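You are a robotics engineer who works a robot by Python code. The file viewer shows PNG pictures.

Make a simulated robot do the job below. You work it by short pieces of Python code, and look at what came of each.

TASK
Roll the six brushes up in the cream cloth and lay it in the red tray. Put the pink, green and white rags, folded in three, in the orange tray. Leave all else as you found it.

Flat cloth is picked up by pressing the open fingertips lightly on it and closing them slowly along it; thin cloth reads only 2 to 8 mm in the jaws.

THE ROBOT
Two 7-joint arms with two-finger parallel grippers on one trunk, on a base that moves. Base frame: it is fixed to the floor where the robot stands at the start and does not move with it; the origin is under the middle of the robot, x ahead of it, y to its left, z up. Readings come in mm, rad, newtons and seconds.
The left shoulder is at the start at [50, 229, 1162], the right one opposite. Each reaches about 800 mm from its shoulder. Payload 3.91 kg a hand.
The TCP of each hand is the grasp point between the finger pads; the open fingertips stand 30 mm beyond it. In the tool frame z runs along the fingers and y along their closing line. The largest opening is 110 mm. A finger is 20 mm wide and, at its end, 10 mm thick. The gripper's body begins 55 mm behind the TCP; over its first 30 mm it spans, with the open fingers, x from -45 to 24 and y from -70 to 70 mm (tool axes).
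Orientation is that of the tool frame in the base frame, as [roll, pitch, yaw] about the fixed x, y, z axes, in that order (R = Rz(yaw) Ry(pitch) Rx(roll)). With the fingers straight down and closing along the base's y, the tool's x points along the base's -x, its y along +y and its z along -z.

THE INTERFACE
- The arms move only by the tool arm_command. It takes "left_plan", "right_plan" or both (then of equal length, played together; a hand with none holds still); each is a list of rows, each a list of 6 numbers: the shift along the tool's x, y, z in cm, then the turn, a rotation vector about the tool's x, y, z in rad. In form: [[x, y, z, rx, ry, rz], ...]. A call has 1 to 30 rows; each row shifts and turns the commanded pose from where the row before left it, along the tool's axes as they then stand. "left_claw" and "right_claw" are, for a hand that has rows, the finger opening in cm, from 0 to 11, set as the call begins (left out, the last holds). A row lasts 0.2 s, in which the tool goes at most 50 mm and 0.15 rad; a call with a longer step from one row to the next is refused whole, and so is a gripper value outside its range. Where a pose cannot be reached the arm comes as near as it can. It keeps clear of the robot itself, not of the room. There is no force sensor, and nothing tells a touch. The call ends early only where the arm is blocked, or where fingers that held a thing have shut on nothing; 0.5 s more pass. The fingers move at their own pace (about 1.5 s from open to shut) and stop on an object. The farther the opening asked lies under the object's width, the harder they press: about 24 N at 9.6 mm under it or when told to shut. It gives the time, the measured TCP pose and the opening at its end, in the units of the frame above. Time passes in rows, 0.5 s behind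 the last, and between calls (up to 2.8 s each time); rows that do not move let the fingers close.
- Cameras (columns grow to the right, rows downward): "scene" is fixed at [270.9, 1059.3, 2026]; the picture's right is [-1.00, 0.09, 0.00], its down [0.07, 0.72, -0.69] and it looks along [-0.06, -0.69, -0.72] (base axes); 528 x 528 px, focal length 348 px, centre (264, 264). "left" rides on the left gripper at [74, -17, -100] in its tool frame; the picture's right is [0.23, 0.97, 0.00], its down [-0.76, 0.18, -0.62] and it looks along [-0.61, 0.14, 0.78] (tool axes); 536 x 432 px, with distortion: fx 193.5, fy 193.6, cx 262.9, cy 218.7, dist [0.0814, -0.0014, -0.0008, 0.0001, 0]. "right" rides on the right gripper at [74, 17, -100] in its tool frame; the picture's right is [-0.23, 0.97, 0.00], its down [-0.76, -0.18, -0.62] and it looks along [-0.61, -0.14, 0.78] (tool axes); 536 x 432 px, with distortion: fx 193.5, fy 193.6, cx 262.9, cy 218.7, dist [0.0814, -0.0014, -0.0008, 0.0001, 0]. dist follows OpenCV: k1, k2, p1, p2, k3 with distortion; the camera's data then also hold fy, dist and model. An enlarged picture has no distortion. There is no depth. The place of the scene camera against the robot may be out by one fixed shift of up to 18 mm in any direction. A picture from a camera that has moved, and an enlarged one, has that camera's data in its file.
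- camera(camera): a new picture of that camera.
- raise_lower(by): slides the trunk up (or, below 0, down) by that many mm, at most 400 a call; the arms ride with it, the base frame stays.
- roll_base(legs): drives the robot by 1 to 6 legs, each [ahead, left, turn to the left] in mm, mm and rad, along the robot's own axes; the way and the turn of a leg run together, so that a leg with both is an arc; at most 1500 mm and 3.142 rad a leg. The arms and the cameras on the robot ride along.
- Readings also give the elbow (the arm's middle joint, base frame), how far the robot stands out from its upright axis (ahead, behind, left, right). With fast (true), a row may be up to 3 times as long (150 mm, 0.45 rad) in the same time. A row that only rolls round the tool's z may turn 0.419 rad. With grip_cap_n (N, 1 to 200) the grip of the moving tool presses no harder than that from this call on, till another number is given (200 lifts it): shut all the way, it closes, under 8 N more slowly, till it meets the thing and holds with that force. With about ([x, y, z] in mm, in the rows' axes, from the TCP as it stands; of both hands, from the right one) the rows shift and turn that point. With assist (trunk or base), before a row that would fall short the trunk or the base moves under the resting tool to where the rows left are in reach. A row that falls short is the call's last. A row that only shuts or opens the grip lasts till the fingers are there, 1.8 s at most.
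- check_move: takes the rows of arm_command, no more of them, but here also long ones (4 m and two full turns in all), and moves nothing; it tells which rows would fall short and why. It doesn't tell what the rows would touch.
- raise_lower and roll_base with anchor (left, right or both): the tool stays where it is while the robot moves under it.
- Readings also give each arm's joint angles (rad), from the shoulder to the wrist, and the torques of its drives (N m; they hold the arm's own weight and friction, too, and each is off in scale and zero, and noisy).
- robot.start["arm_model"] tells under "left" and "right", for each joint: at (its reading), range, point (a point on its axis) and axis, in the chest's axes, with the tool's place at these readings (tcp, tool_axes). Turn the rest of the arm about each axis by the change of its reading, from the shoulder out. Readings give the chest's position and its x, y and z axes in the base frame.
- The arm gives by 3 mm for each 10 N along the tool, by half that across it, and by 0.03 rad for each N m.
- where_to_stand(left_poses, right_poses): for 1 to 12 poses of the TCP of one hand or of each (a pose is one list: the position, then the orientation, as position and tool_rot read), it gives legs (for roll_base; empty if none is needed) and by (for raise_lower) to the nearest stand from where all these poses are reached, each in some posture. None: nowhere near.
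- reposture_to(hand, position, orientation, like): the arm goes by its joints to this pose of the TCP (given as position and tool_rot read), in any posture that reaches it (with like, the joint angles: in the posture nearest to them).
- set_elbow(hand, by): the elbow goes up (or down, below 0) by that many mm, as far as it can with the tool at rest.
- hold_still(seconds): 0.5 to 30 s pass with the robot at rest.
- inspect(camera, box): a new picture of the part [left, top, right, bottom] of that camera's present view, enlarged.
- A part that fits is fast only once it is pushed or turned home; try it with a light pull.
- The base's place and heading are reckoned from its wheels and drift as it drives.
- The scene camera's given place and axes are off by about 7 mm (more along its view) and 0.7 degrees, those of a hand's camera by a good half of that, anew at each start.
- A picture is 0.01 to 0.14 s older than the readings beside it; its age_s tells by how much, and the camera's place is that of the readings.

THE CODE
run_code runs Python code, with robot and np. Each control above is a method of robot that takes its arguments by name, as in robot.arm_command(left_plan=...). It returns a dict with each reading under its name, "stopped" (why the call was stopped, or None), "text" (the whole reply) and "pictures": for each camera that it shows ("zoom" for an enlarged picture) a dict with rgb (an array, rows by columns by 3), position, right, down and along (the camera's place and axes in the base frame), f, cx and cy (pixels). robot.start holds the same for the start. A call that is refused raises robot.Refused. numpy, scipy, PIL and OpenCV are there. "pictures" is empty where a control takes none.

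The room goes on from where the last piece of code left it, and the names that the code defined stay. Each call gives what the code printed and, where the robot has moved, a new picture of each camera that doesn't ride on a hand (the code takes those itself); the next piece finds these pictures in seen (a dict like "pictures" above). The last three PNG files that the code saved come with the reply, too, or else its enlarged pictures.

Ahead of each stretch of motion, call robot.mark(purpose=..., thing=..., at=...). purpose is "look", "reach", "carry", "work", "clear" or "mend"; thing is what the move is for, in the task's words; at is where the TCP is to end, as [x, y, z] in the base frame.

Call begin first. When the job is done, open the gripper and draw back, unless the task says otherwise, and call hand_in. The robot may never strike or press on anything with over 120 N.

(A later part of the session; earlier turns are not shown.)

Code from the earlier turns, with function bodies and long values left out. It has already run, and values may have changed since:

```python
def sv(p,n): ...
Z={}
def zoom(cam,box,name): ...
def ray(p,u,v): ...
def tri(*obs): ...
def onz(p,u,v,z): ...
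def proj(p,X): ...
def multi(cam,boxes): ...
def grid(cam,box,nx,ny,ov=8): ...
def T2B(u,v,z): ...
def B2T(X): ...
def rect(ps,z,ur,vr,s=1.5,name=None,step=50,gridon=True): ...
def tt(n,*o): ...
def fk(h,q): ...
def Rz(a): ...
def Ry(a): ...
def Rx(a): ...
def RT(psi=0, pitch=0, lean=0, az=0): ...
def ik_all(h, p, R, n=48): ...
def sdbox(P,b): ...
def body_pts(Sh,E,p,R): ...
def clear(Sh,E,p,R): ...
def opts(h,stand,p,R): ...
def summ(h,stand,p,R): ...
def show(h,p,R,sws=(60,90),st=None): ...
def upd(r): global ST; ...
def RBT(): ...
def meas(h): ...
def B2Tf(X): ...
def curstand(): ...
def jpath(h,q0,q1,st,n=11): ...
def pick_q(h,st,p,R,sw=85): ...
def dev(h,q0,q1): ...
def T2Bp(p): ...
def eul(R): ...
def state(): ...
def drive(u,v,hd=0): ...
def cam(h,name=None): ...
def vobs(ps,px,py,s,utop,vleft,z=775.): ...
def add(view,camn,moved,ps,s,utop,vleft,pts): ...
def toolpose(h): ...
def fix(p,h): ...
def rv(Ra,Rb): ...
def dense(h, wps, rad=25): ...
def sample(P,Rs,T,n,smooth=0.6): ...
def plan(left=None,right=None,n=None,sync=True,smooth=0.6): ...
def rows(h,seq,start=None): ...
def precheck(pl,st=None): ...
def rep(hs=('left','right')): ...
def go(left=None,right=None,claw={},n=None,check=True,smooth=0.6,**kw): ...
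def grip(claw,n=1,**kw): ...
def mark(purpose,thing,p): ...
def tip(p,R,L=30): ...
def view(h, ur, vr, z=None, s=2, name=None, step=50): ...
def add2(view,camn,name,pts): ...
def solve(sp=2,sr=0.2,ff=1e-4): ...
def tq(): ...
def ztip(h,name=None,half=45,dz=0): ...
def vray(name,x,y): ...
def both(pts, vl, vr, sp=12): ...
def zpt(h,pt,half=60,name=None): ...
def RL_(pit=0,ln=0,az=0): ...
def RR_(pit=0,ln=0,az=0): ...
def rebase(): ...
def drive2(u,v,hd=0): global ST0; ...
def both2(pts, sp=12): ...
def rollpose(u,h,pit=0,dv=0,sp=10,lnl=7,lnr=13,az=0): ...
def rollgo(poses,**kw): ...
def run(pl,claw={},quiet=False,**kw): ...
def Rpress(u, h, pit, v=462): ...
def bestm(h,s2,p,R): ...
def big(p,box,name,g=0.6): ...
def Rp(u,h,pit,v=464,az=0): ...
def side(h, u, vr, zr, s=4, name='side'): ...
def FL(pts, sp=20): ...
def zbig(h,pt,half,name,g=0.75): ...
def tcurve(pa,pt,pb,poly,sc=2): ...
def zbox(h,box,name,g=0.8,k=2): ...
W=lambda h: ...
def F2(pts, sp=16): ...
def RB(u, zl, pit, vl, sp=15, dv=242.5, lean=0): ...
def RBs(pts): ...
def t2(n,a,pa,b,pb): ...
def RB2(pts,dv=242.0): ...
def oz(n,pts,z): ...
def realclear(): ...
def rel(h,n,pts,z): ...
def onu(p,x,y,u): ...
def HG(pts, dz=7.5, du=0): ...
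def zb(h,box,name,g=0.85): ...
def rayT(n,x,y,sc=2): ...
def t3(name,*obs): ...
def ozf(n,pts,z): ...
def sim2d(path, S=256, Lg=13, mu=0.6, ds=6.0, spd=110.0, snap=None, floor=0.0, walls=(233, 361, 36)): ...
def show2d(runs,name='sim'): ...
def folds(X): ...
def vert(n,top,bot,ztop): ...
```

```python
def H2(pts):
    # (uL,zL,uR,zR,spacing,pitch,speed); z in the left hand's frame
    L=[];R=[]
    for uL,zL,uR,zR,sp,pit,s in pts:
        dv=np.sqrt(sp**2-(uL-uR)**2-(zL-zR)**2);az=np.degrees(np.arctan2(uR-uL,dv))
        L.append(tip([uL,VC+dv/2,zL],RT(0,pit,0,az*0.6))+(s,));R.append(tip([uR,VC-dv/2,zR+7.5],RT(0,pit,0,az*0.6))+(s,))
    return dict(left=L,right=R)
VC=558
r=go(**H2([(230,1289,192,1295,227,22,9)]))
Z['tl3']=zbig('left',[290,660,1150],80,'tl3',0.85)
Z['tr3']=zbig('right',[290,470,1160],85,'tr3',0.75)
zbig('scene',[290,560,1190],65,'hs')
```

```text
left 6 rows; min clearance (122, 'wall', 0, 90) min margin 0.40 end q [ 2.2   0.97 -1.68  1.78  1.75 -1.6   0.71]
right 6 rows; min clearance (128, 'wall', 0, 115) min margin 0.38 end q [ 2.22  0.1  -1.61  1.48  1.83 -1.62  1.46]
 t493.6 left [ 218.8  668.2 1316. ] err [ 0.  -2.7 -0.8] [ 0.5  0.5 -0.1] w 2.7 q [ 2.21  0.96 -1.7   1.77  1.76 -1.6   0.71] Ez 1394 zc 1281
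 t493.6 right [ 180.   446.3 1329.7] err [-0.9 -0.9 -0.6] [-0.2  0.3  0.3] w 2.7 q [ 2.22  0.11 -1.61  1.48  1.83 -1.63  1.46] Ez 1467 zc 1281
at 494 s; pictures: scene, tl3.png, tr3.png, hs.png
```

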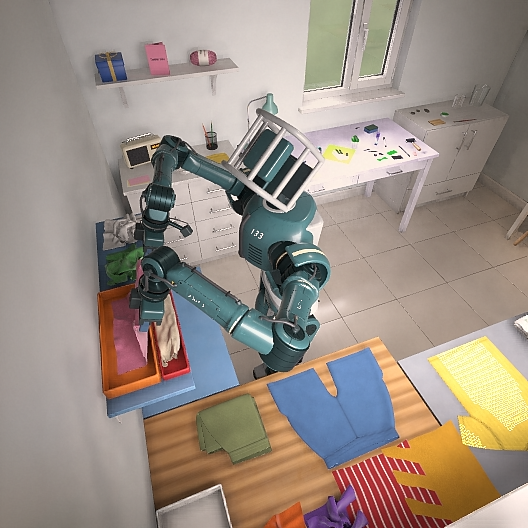

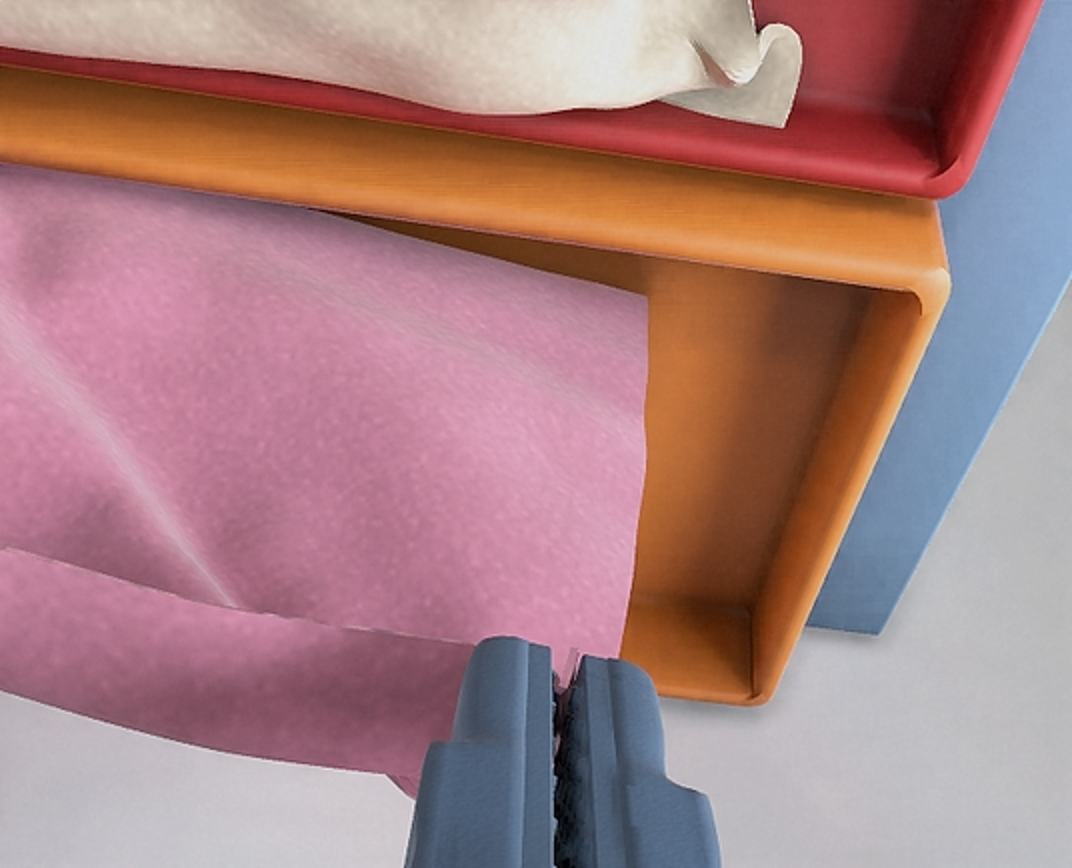

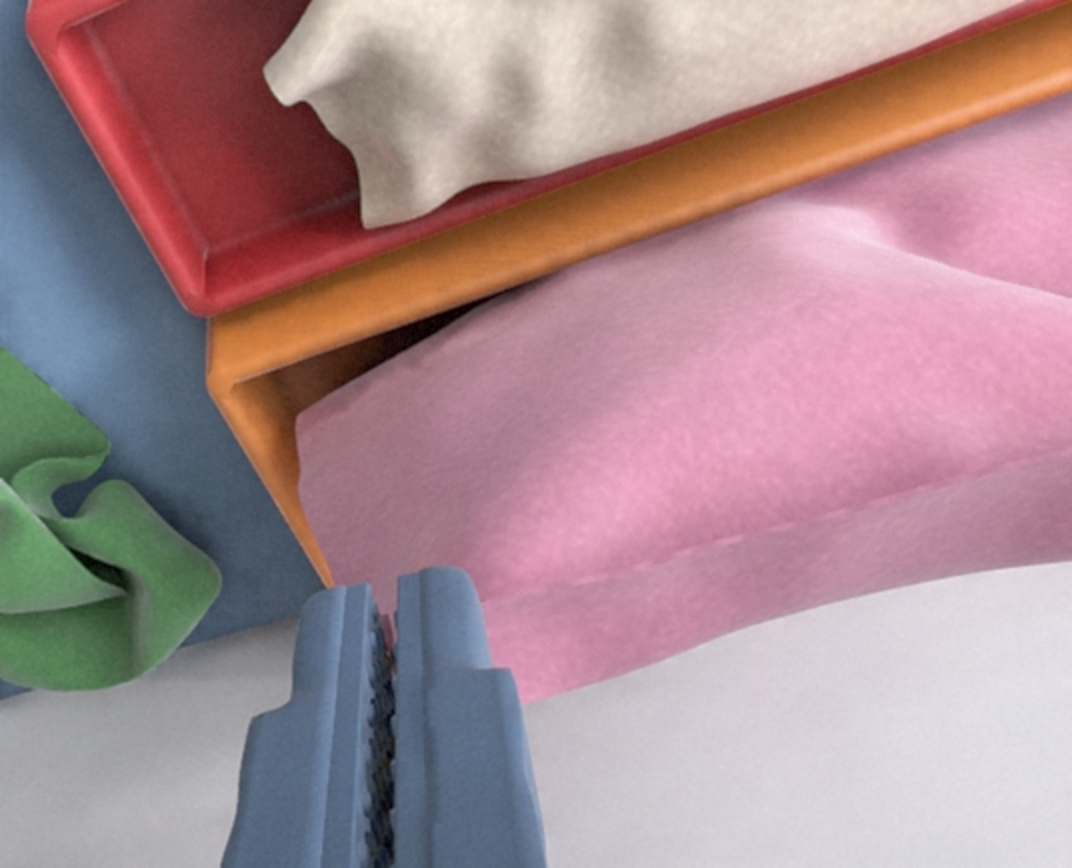

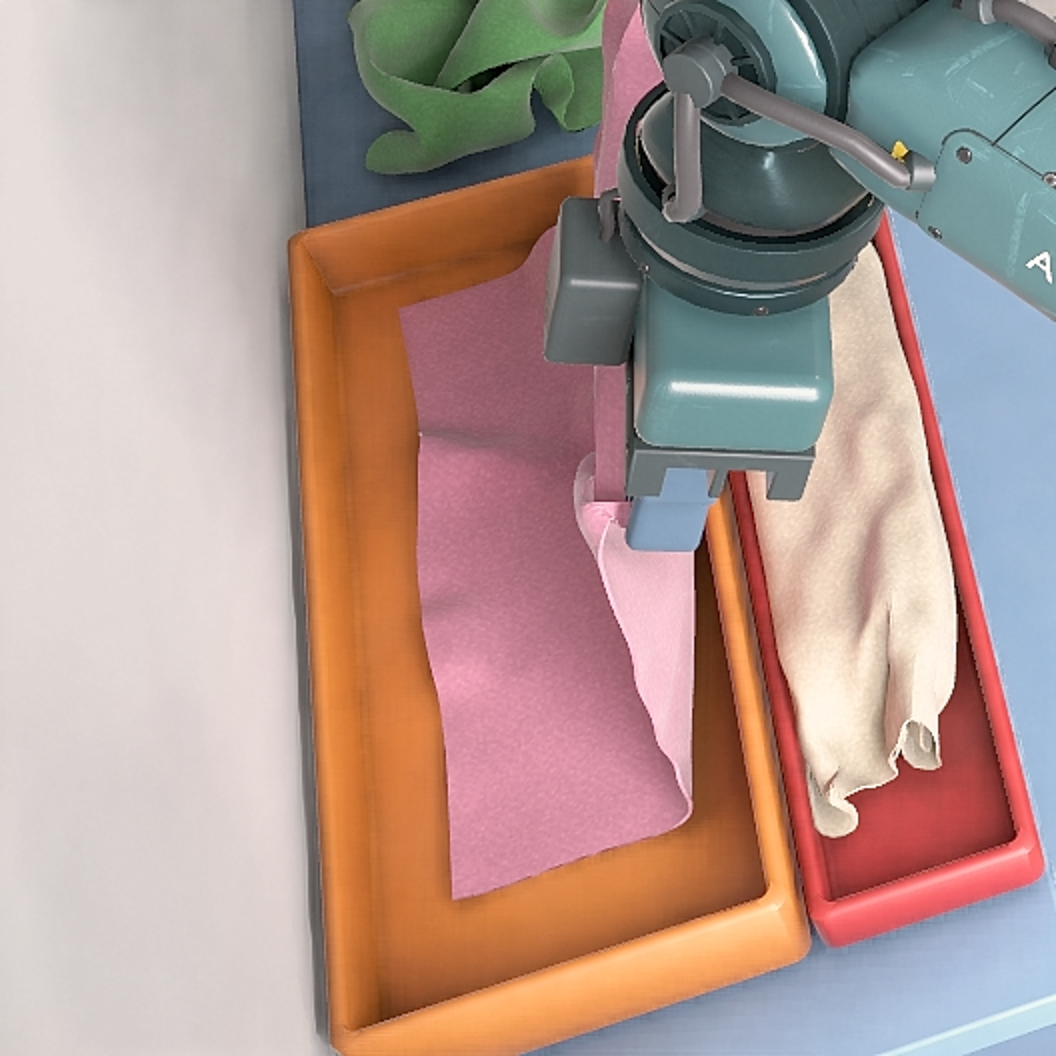

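```python
r=go(**H2([(230,1283,196,1270,227,22,8),(250,1275,246,1272,227,23,10)]),smooth=0.3)
Z['tl3']=zbig('left',[290,660,1150],80,'tl3',0.85)
Z['tr3']=zbig('right',[290,470,1160],85,'tr3',0.75)
zbig('scene',[290,560,1190],65,'hs')
```

```text
left 9 rows; min clearance (113, 'wall', 8, 90) min margin 0.40 end q [ 2.12  0.95 -1.65  1.75  1.67 -1.59  0.8 ]
right 9 rows; min clearance (117, 'wall', 8, 115) min margin 0.40 end q [ 2.17  0.1  -1.7   1.37  1.78 -1.51  1.27]
 t496.4 left [ 238.6  669.2 1302.5] err [ 0.4 -2.3 -0.1] [ 0.1  0.6 -0.6] w 2.7 q [ 2.19  0.93 -1.75  1.74  1.71 -1.55  0.78] Ez 1394 zc 1280
 t496.4 right [ 234.1  444.  1306.4] err [-0.1 -0.6 -0.7] [-0.2  0.3  0.1] w 2.7 q [ 2.14  0.1  -1.66  1.37  1.75 -1.54  1.26] Ez 1445 zc 1280
at 497 s; pictures: scene, tl3.png, tr3.png, hs.png
```

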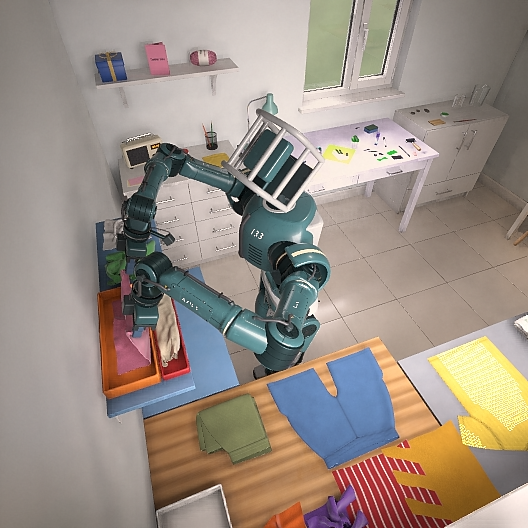

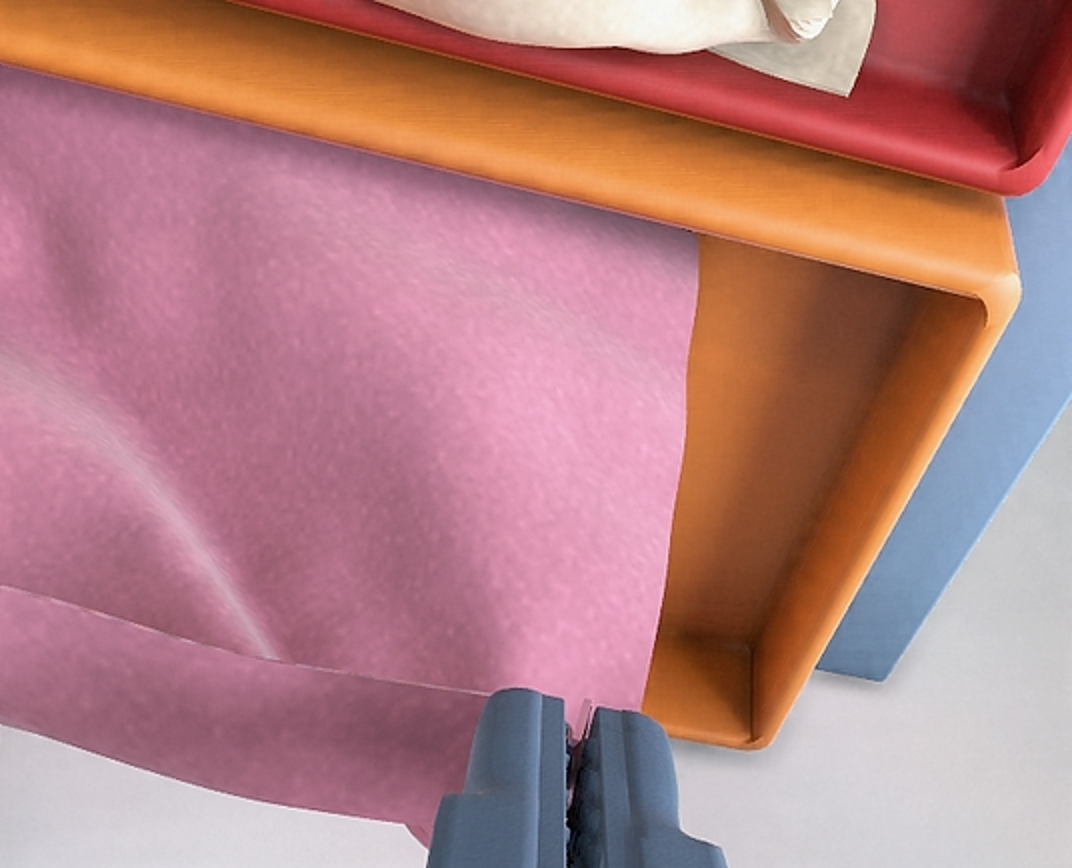

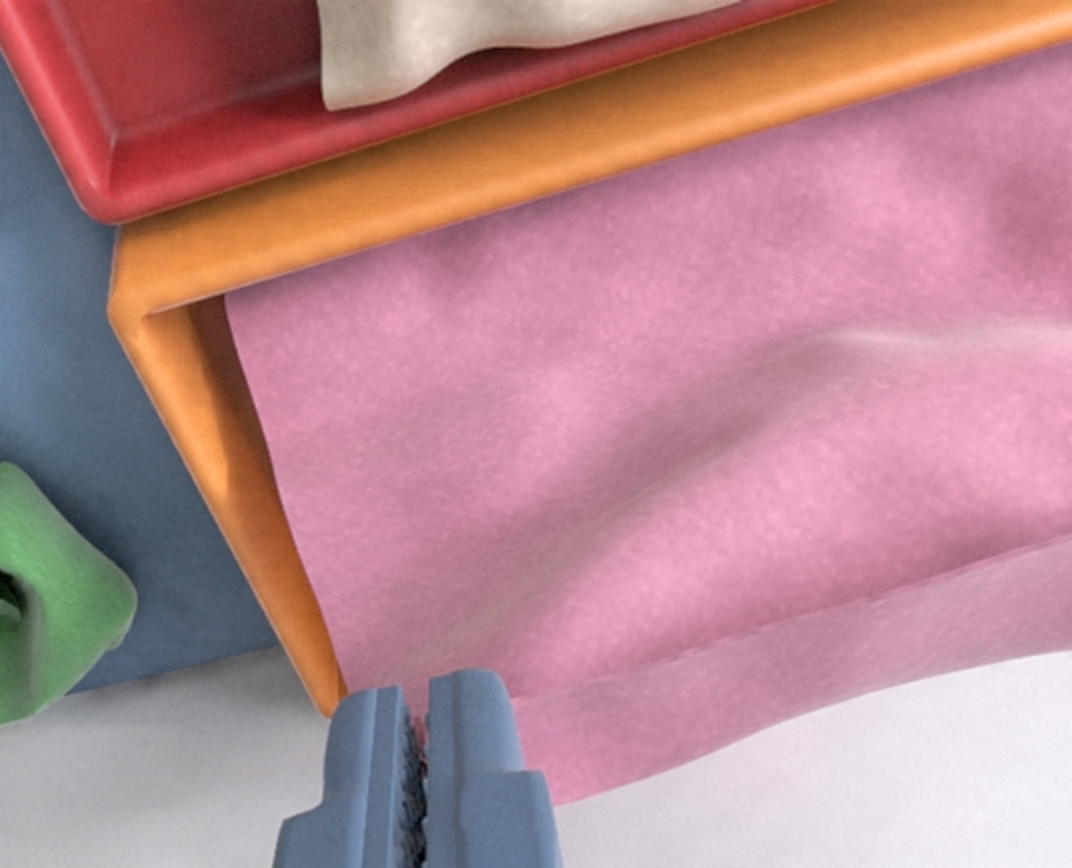

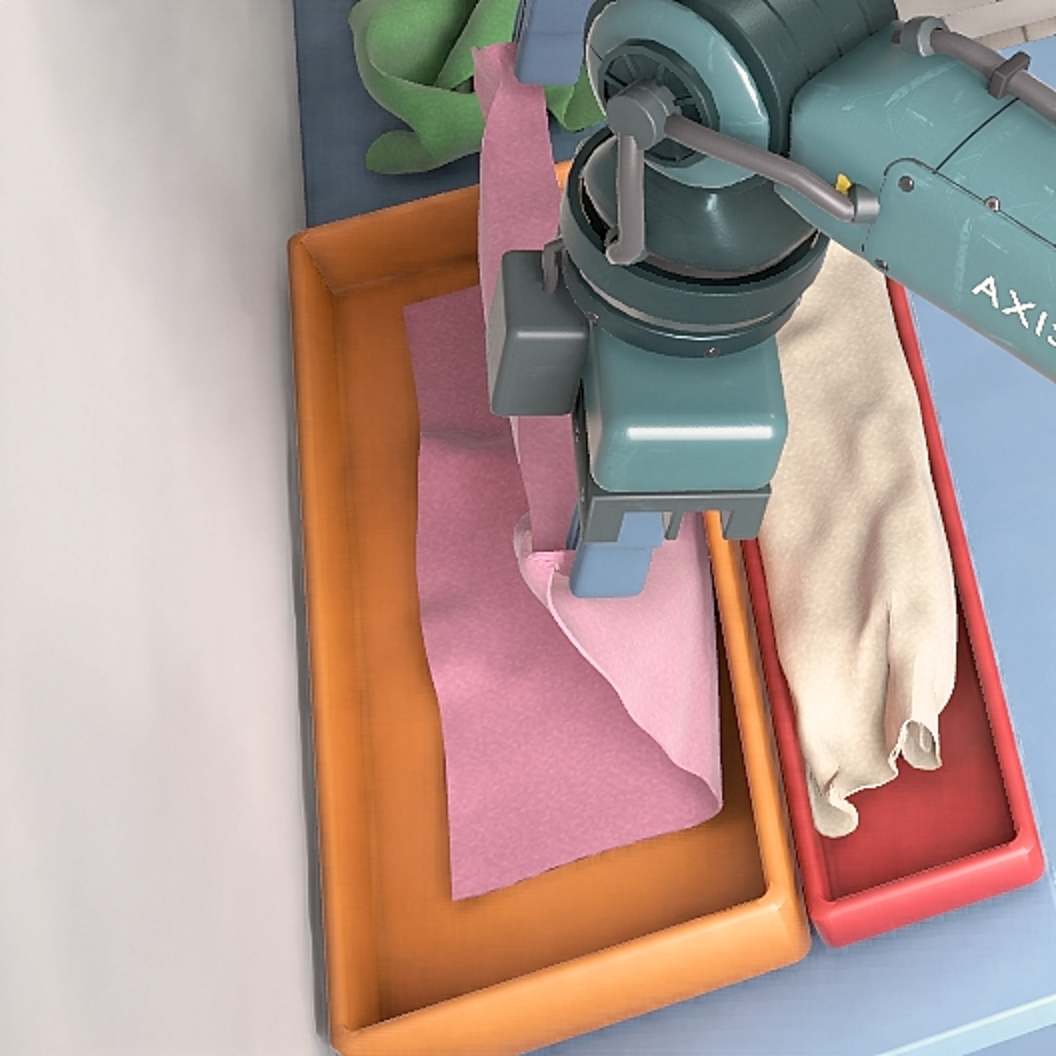

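```python
r=go(**H2([(295,1255,295,1255,227,25,12),(340,1204,340,1204,227,27,11)]),smooth=0.5)
Z['tl3']=zbig('left',[290,660,1150],85,'tl3',0.85)
Z['tr3']=zbig('right',[290,470,1160],85,'tr3',0.75)
zbig('scene',[300,560,1170],65,'hs')
```

```text
left 11 rows; min clearance (30, 'wall', 10, 95) min margin 0.50 end q [ 1.95  0.83 -1.73  1.55  1.51 -1.34  0.73]
right 11 rows; min clearance (30, 'wall', 10, 110) min margin 0.42 end q [ 1.96  0.02 -1.75  1.13  1.57 -1.37  1.11]
 t499.7 left [ 326.   668.5 1229.1] err [-0.4 -3.  -1.6] [ 0.3  0.3 -0.2] w 2.7 q [ 2.    0.82 -1.81  1.55  1.55 -1.3   0.73] Ez 1369 zc 1280
 t499.7 right [ 325.3  443.5 1237. ] err [-1.1 -1.  -1.2] [-0.3 -0.1 -0. ] w 2.7 q [ 1.97  0.02 -1.77  1.14  1.59 -1.36  1.12] Ez 1396 zc 1280
at 500 s; pictures: scene, tl3.png, tr3.png, hs.png
```

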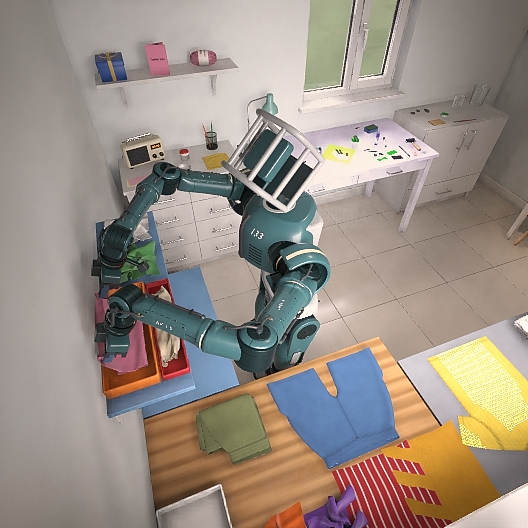

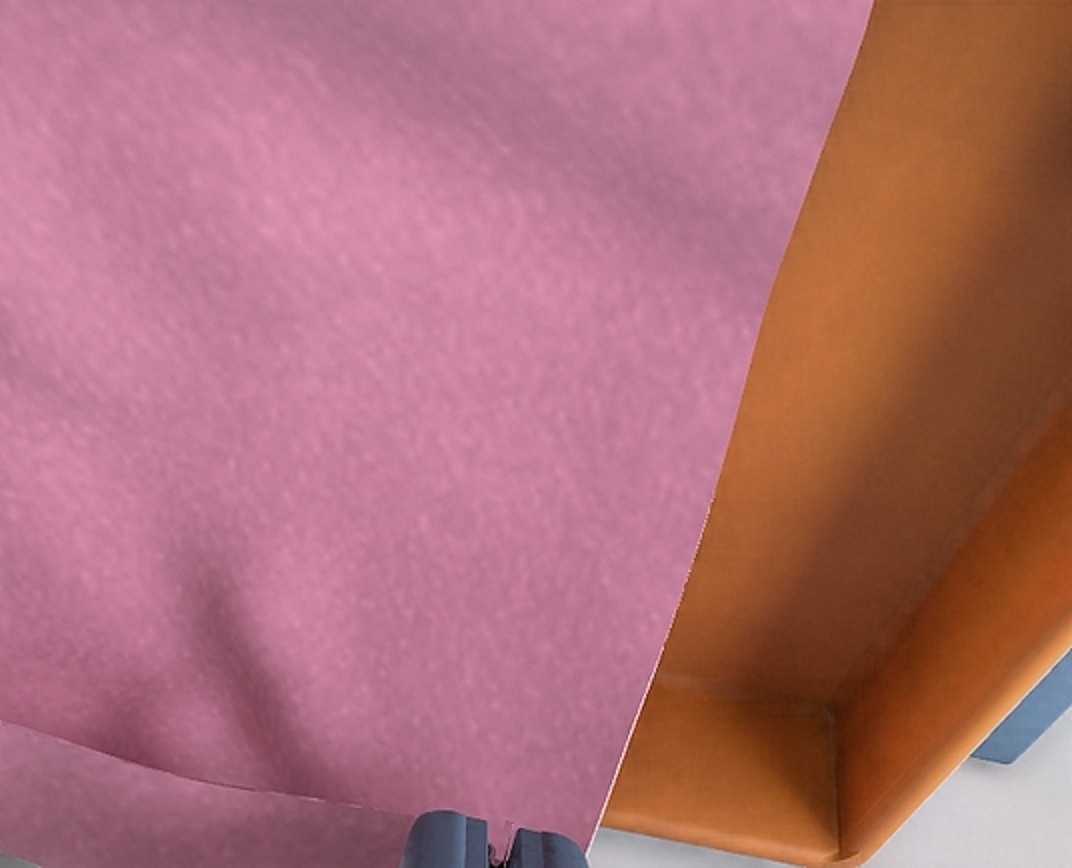

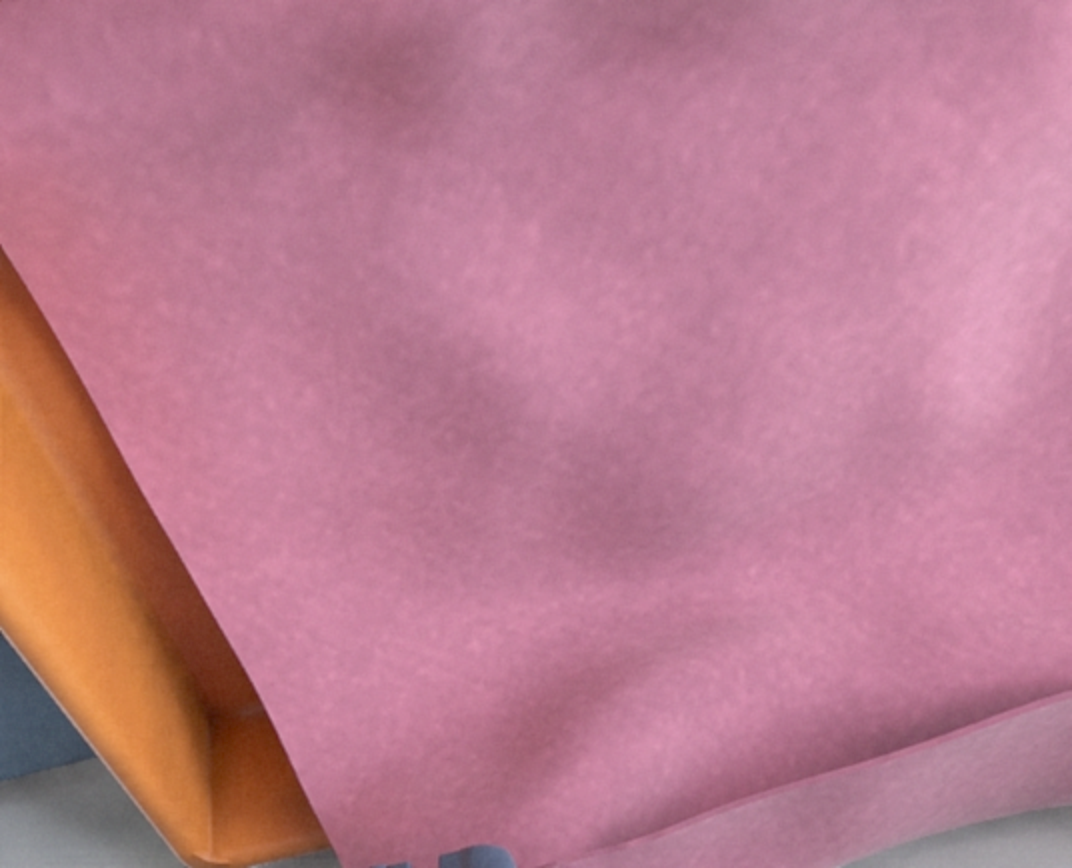

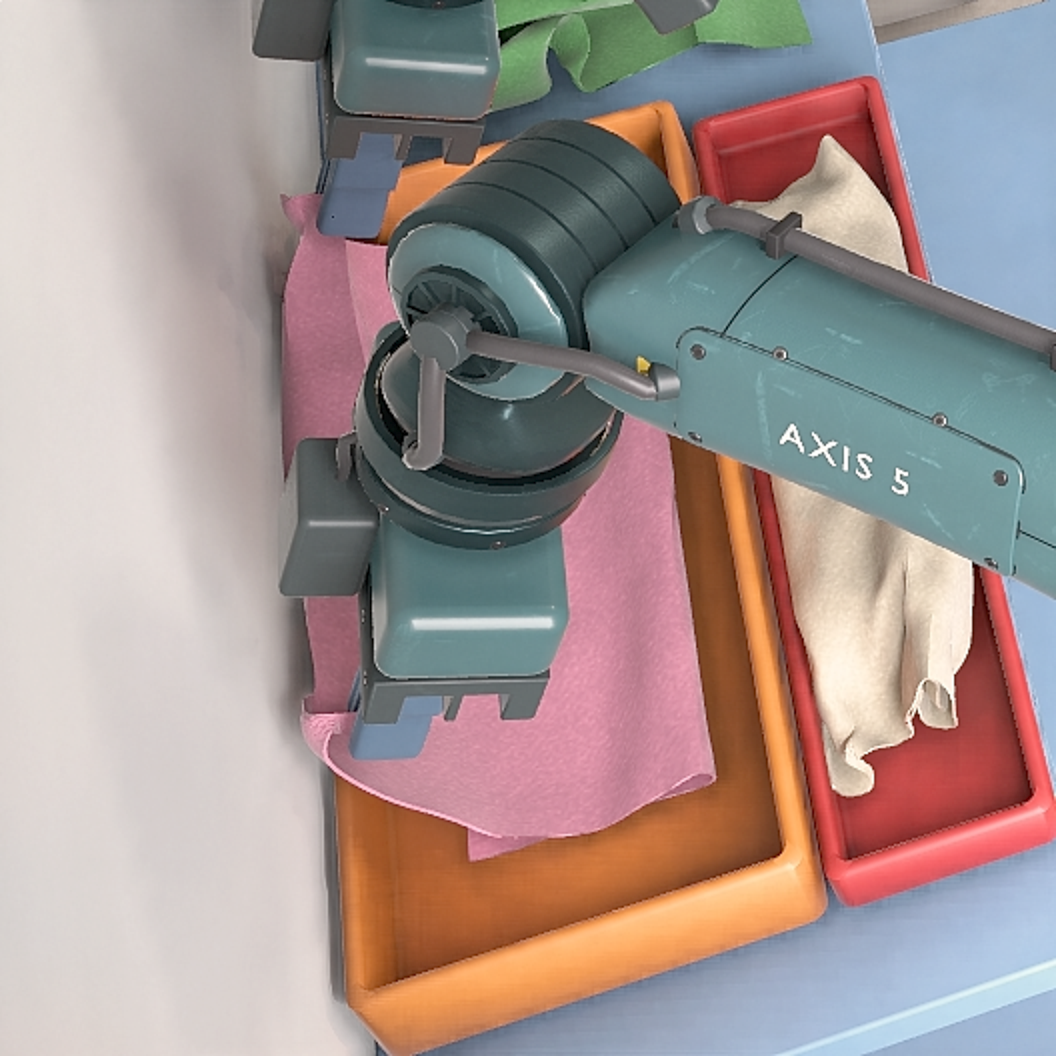

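```python
ozf('hs',[(716,778),(690,600),(670,440),(470,860)],1153)
r=go(**H2([(339,1184,339,1184,227,24,9),(306,1168,306,1168,227,16,10),(266,1149,266,1149,227,6,8)]),smooth=0.5)
tq()
Z['tl3']=zbig('left',[280,660,1150],85,'tl3',0.85)
Z['tr3']=zbig('right',[280,470,1160],85,'tr3',0.75)
zbig('scene',[300,560,1170],65,'hs')
```

```text
hs (716, 778) [ 253.8  667.  1153. ]
hs (690, 600) [ 253.8  595.  1153. ]
hs (670, 440) [ 252.7  524.4 1153. ]
hs (470, 860) [ 333.1  669.  1153. ]
left 11 rows; min clearance (27, 'wall', 1, 100) min margin 0.51 end q [ 1.96  0.83 -1.86  1.57  1.76 -1.5   0.71]
right 11 rows; min clearance (27, 'wall', 1, 110) min margin 0.41 end q [ 1.91  0.03 -1.78  1.16  1.87 -1.48  1.09]
 t502.4 left [ 262.8  669.4 1178.7] err [-0.1 -2.1 -0.1] [ 0.   0.4 -0.3] w 2.7 q [ 1.94  0.83 -1.84  1.57  1.76 -1.51  0.7 ] Ez 1358 zc 1282
 t502.4 right [ 262.2  443.2 1185.4] err [-0.6 -1.3 -0.9] [ 0. -0.  0.] w 2.7 q [ 1.86  0.04 -1.71  1.17  1.8  -1.52  1.11] Ez 1369 zc 1282
  tq {'left': [11.87, -1.49, 6.61, -1.65, -0.09, -0.1, -0.08], 'right': [18.44, 0.57, 3.99, -2.25, -0.06, -0.11, 0.01]}
at 502 s; pictures: scene, tl3.png, tr3.png, hs.png
```

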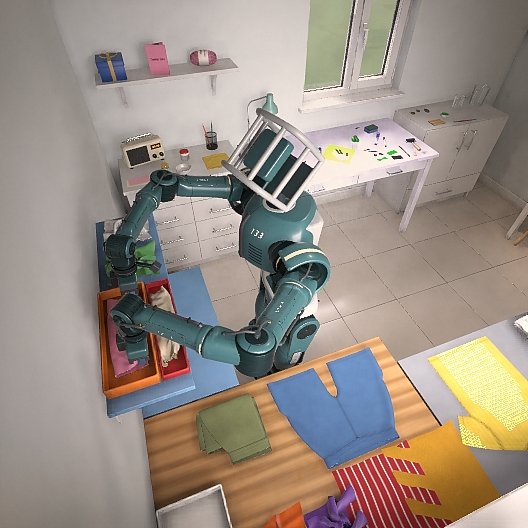

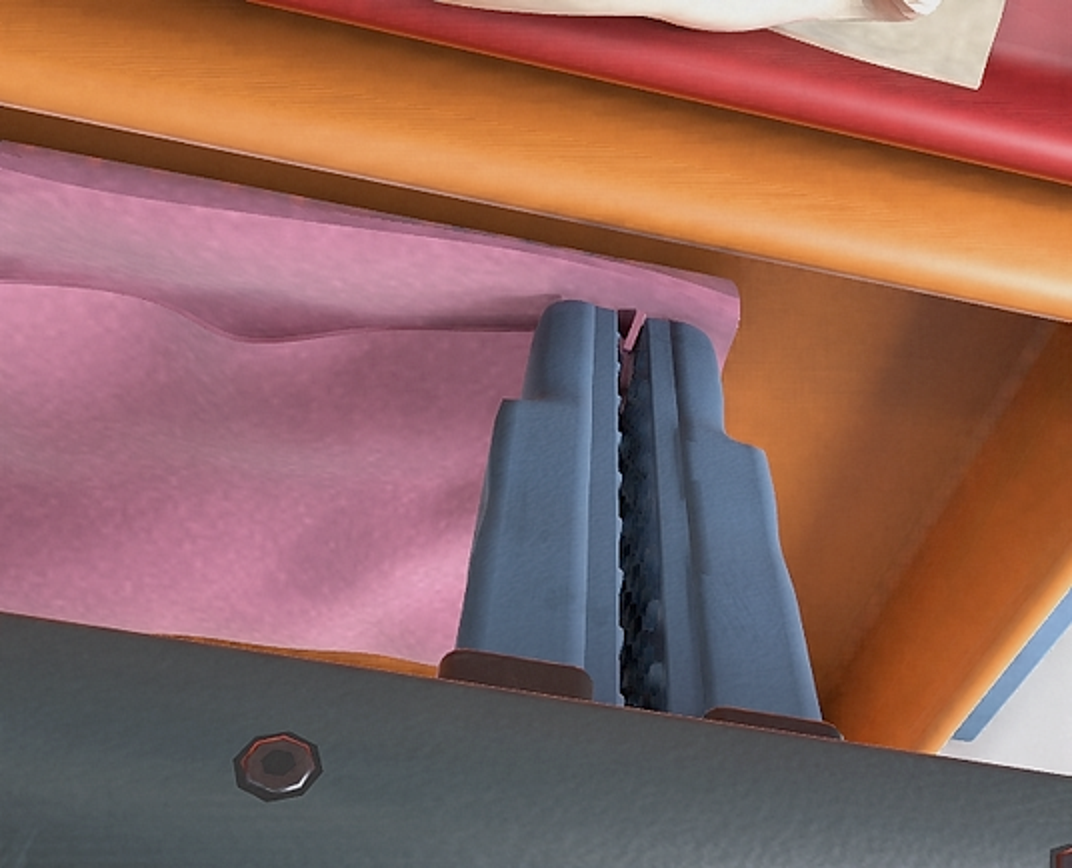

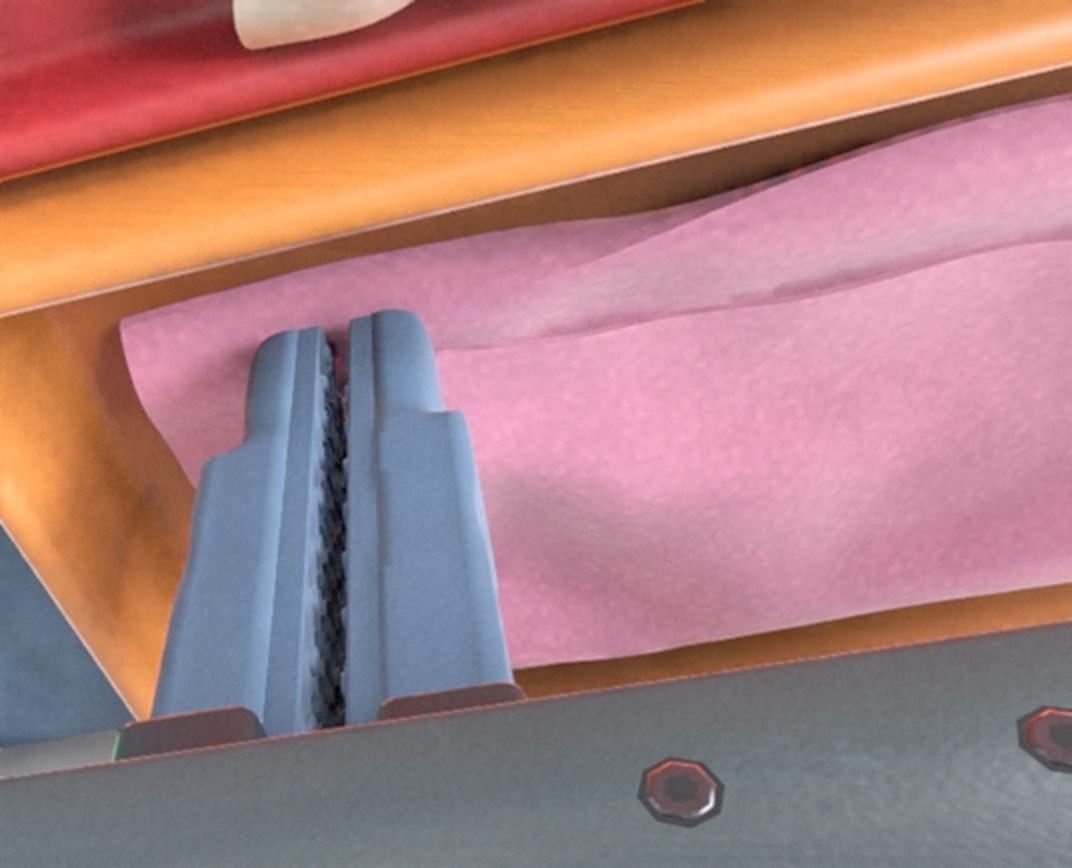

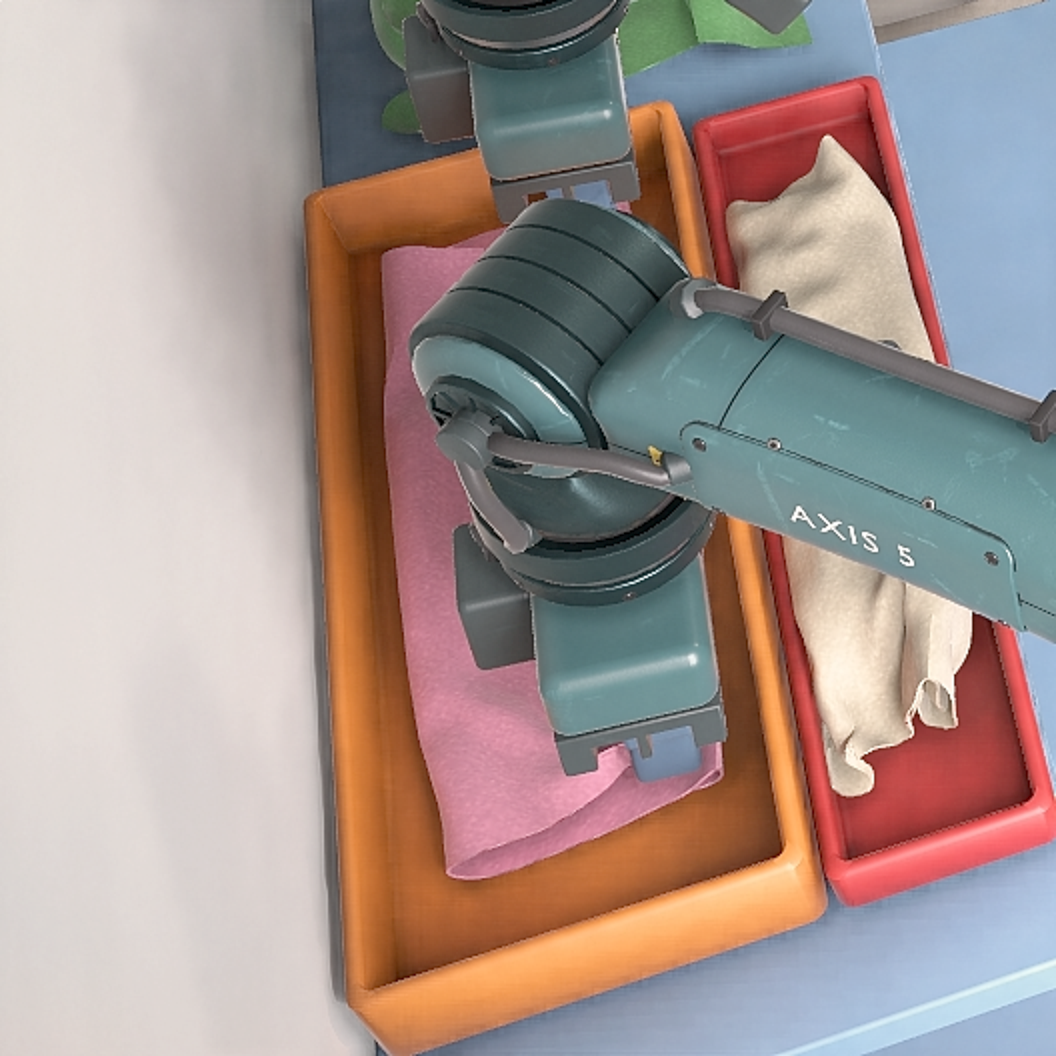

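```python
ozf('hs',[(445,868),(420,720),(395,550),(385,400),(383,250)],1156);ozf('hs',[(720,772)],1153)
ozf('tl3',[(738,283),(400,212),(0,140)],1143);ozf('tl3',[(530,330),(260,340),(100,290),(0,283)],1149)
ozf('tr3',[(121,322),(400,248),(700,202),(1070,95)],1150);ozf('tr3',[(440,350),(800,298),(1060,240)],1156)
```

```text
hs (445, 868) [ 340.2  670.9 1156. ]
hs (420, 720) [ 344.7  612.9 1156. ]
hs (395, 550) [ 349.2  540.8 1156. ]
hs (385, 400) [ 349.3  472.7 1156. ]
hs (383, 250) [ 346.5  399.3 1156. ]
hs (720, 772) [ 252.3  665.2 1153. ]
tl3 (738, 283) [ 251.8  684.7 1143. ]
tl3 (400, 212) [ 252.1  636.4 1143. ]
tl3 (0, 140) [ 254.1  584.4 1143. ]
tl3 (530, 330) [ 262.7  656.6 1149. ]
tl3 (260, 340) [ 273.5  618.7 1149. ]
tl3 (100, 290) [ 270.3  597.  1149. ]
tl3 (0, 283) [ 272.4  583.5 1149. ]
tr3 (121, 322) [ 252.3  410.6 1150. ]
tr3 (400, 248) [ 250.   453.2 1150. ]
tr3 (700, 202) [ 252.8  494.3 1150. ]
tr3 (1070, 95) [ 248.8  540.  1150. ]
tr3 (440, 350) [ 264.1  456.  1156. ]
tr3 (800, 298) [ 267.4  506.6 1156. ]
tr3 (1060, 240) [ 266.2  540.2 1156. ]
at 502 s; pictures: none, as the robot has not moved
```

```python
r=go(**H2([(253,1148,253,1148,227,4,5)]),check=False,quiet=True)
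mark('clear','pink rag',[235,690,1250])
r=grip({'left':15,'right':15},n=1,quiet=True)
r=go(**H2([(253,1149,253,1149,259,4,7),(251,1180,251,1180,262,6,16),(240,1225,240,1225,262,14,25)]),smooth=0.3)
Z['tl3']=zbig('left',[290,640,1150],85,'tl3',0.85)
Z['tr3']=zbig('right',[290,480,1160],85,'tr3',0.75)
zbig('scene',[300,560,1170],65,'hs')
```

```text
left 7 rows; min clearance (48, 'orange', 0, 100) min margin 0.47 end q [ 2.24  0.94 -1.96  1.73  1.81 -1.5   0.73]
right 7 rows; min clearance (56, 'orange', 0, 105) min margin 0.42 end q [ 2.    0.15 -1.62  1.39  1.75 -1.59  1.23]
 t505.9 left [ 233.   686.5 1253.8] err [ 0.3 -2.5 -0.3] [ 0.1  0.5 -0.4] w 14.6 q [ 2.1   0.96 -1.78  1.72  1.75 -1.58  0.74] Ez 1377 zc 1281
 t505.9 right [ 231.6  426.4 1261.2] err [-1.2 -0.6 -0.4] [-0.4 -0.1  0. ] w 14.6 q [ 2.04  0.14 -1.67  1.39  1.8  -1.55  1.23] Ez 1420 zc 1281
at 506 s; pictures: scene, tl3.png, tr3.png, hs.png
```

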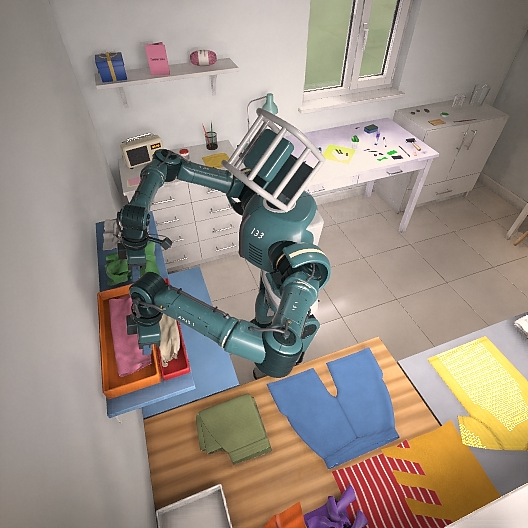

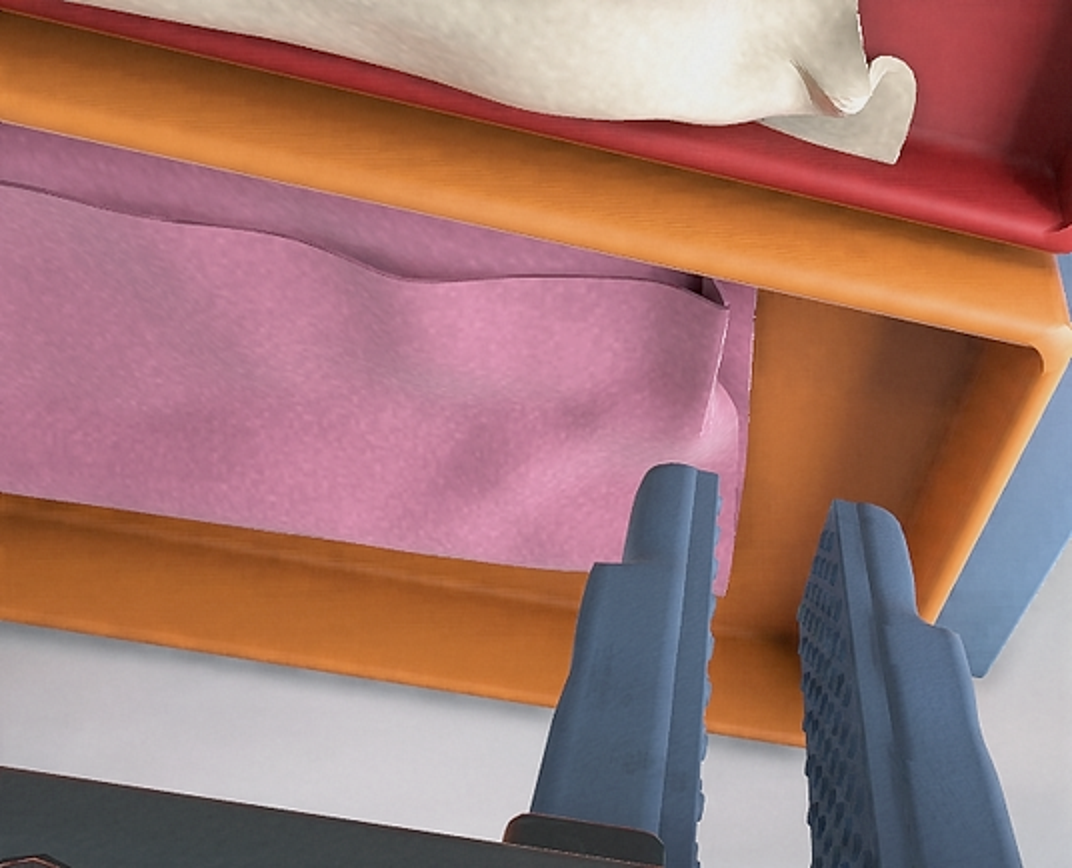

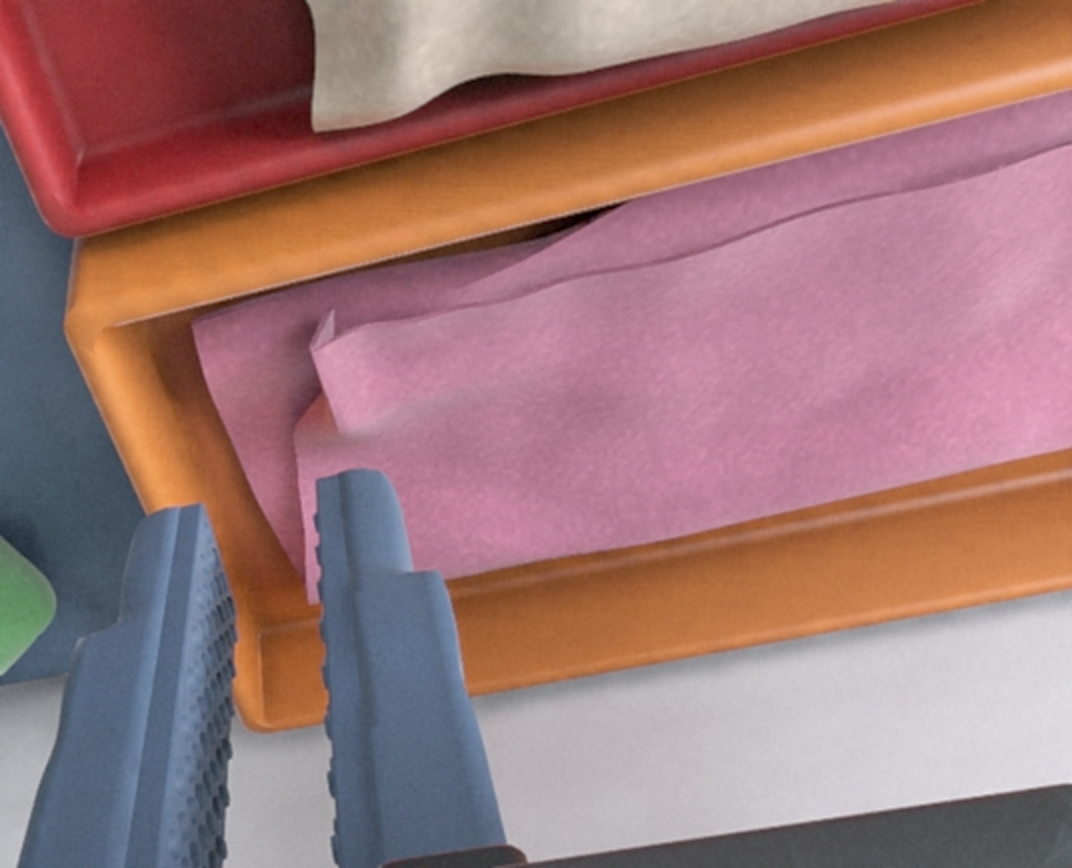

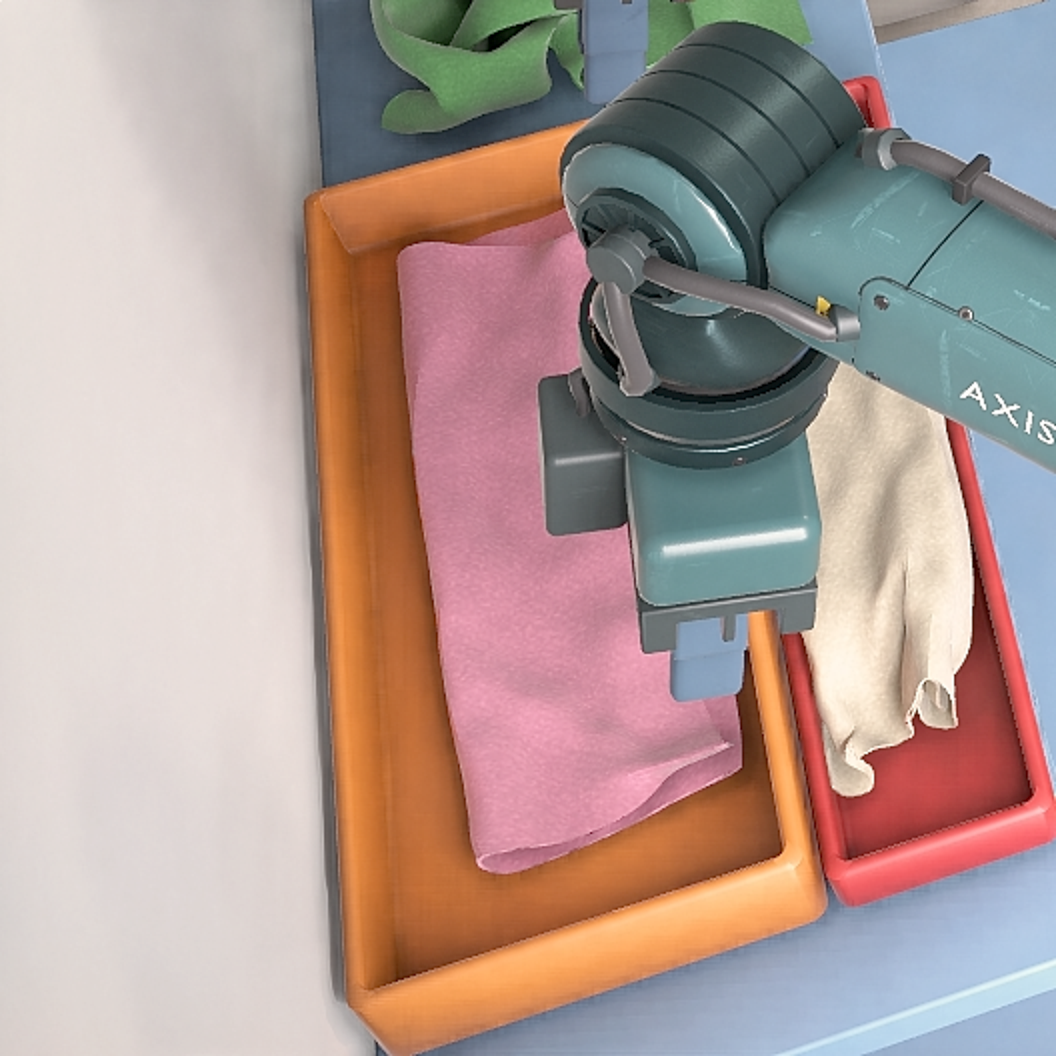

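```python
ozf('hs',[(476,860),(440,620),(412,420),(398,255)],1156);ozf('hs',[(741,768),(732,745)],1153)
Z['gs1']=zbig('scene',[250,170,1160],45,'gs1',0.9)
cam('right','cr')
st=curstand()
for h,pp in (('left',[186,340,1133]),('right',[190,185,1140]),('left',[186,145,1133]),('right',[190,5,1140])):
    print(h,pp,' | '.join(bestm(h,st,*tip(pp,RT(0,pit))) for pit in (0,4,10)))
```

```text
hs (476, 860) [ 330.5  671.5 1156. ]
hs (440, 620) [ 336.   575.4 1156. ]
hs (412, 420) [ 340.4  485.3 1156. ]
hs (398, 255) [ 341.2  403.9 1156. ]
hs (741, 768) [ 245.5  666.1 1153. ]
hs (732, 745) [ 247.2  656.5 1153. ]
left [186, 340, 1133] 0.44/105/ 35 | 0.46/100/ 37 | 0.47/100/ 41
right [190, 185, 1140] 0.52/105/ 80 | 0.57/105/ 78 | 0.53/100/ 74
left [186, 145, 1133]    --     |    --     |    --    
right [190, 5, 1140] 0.46/110/ 80 | 0.52/110/ 78 | 0.59/105/ 74
at 506 s; pictures: gs1.png, cr.png
```

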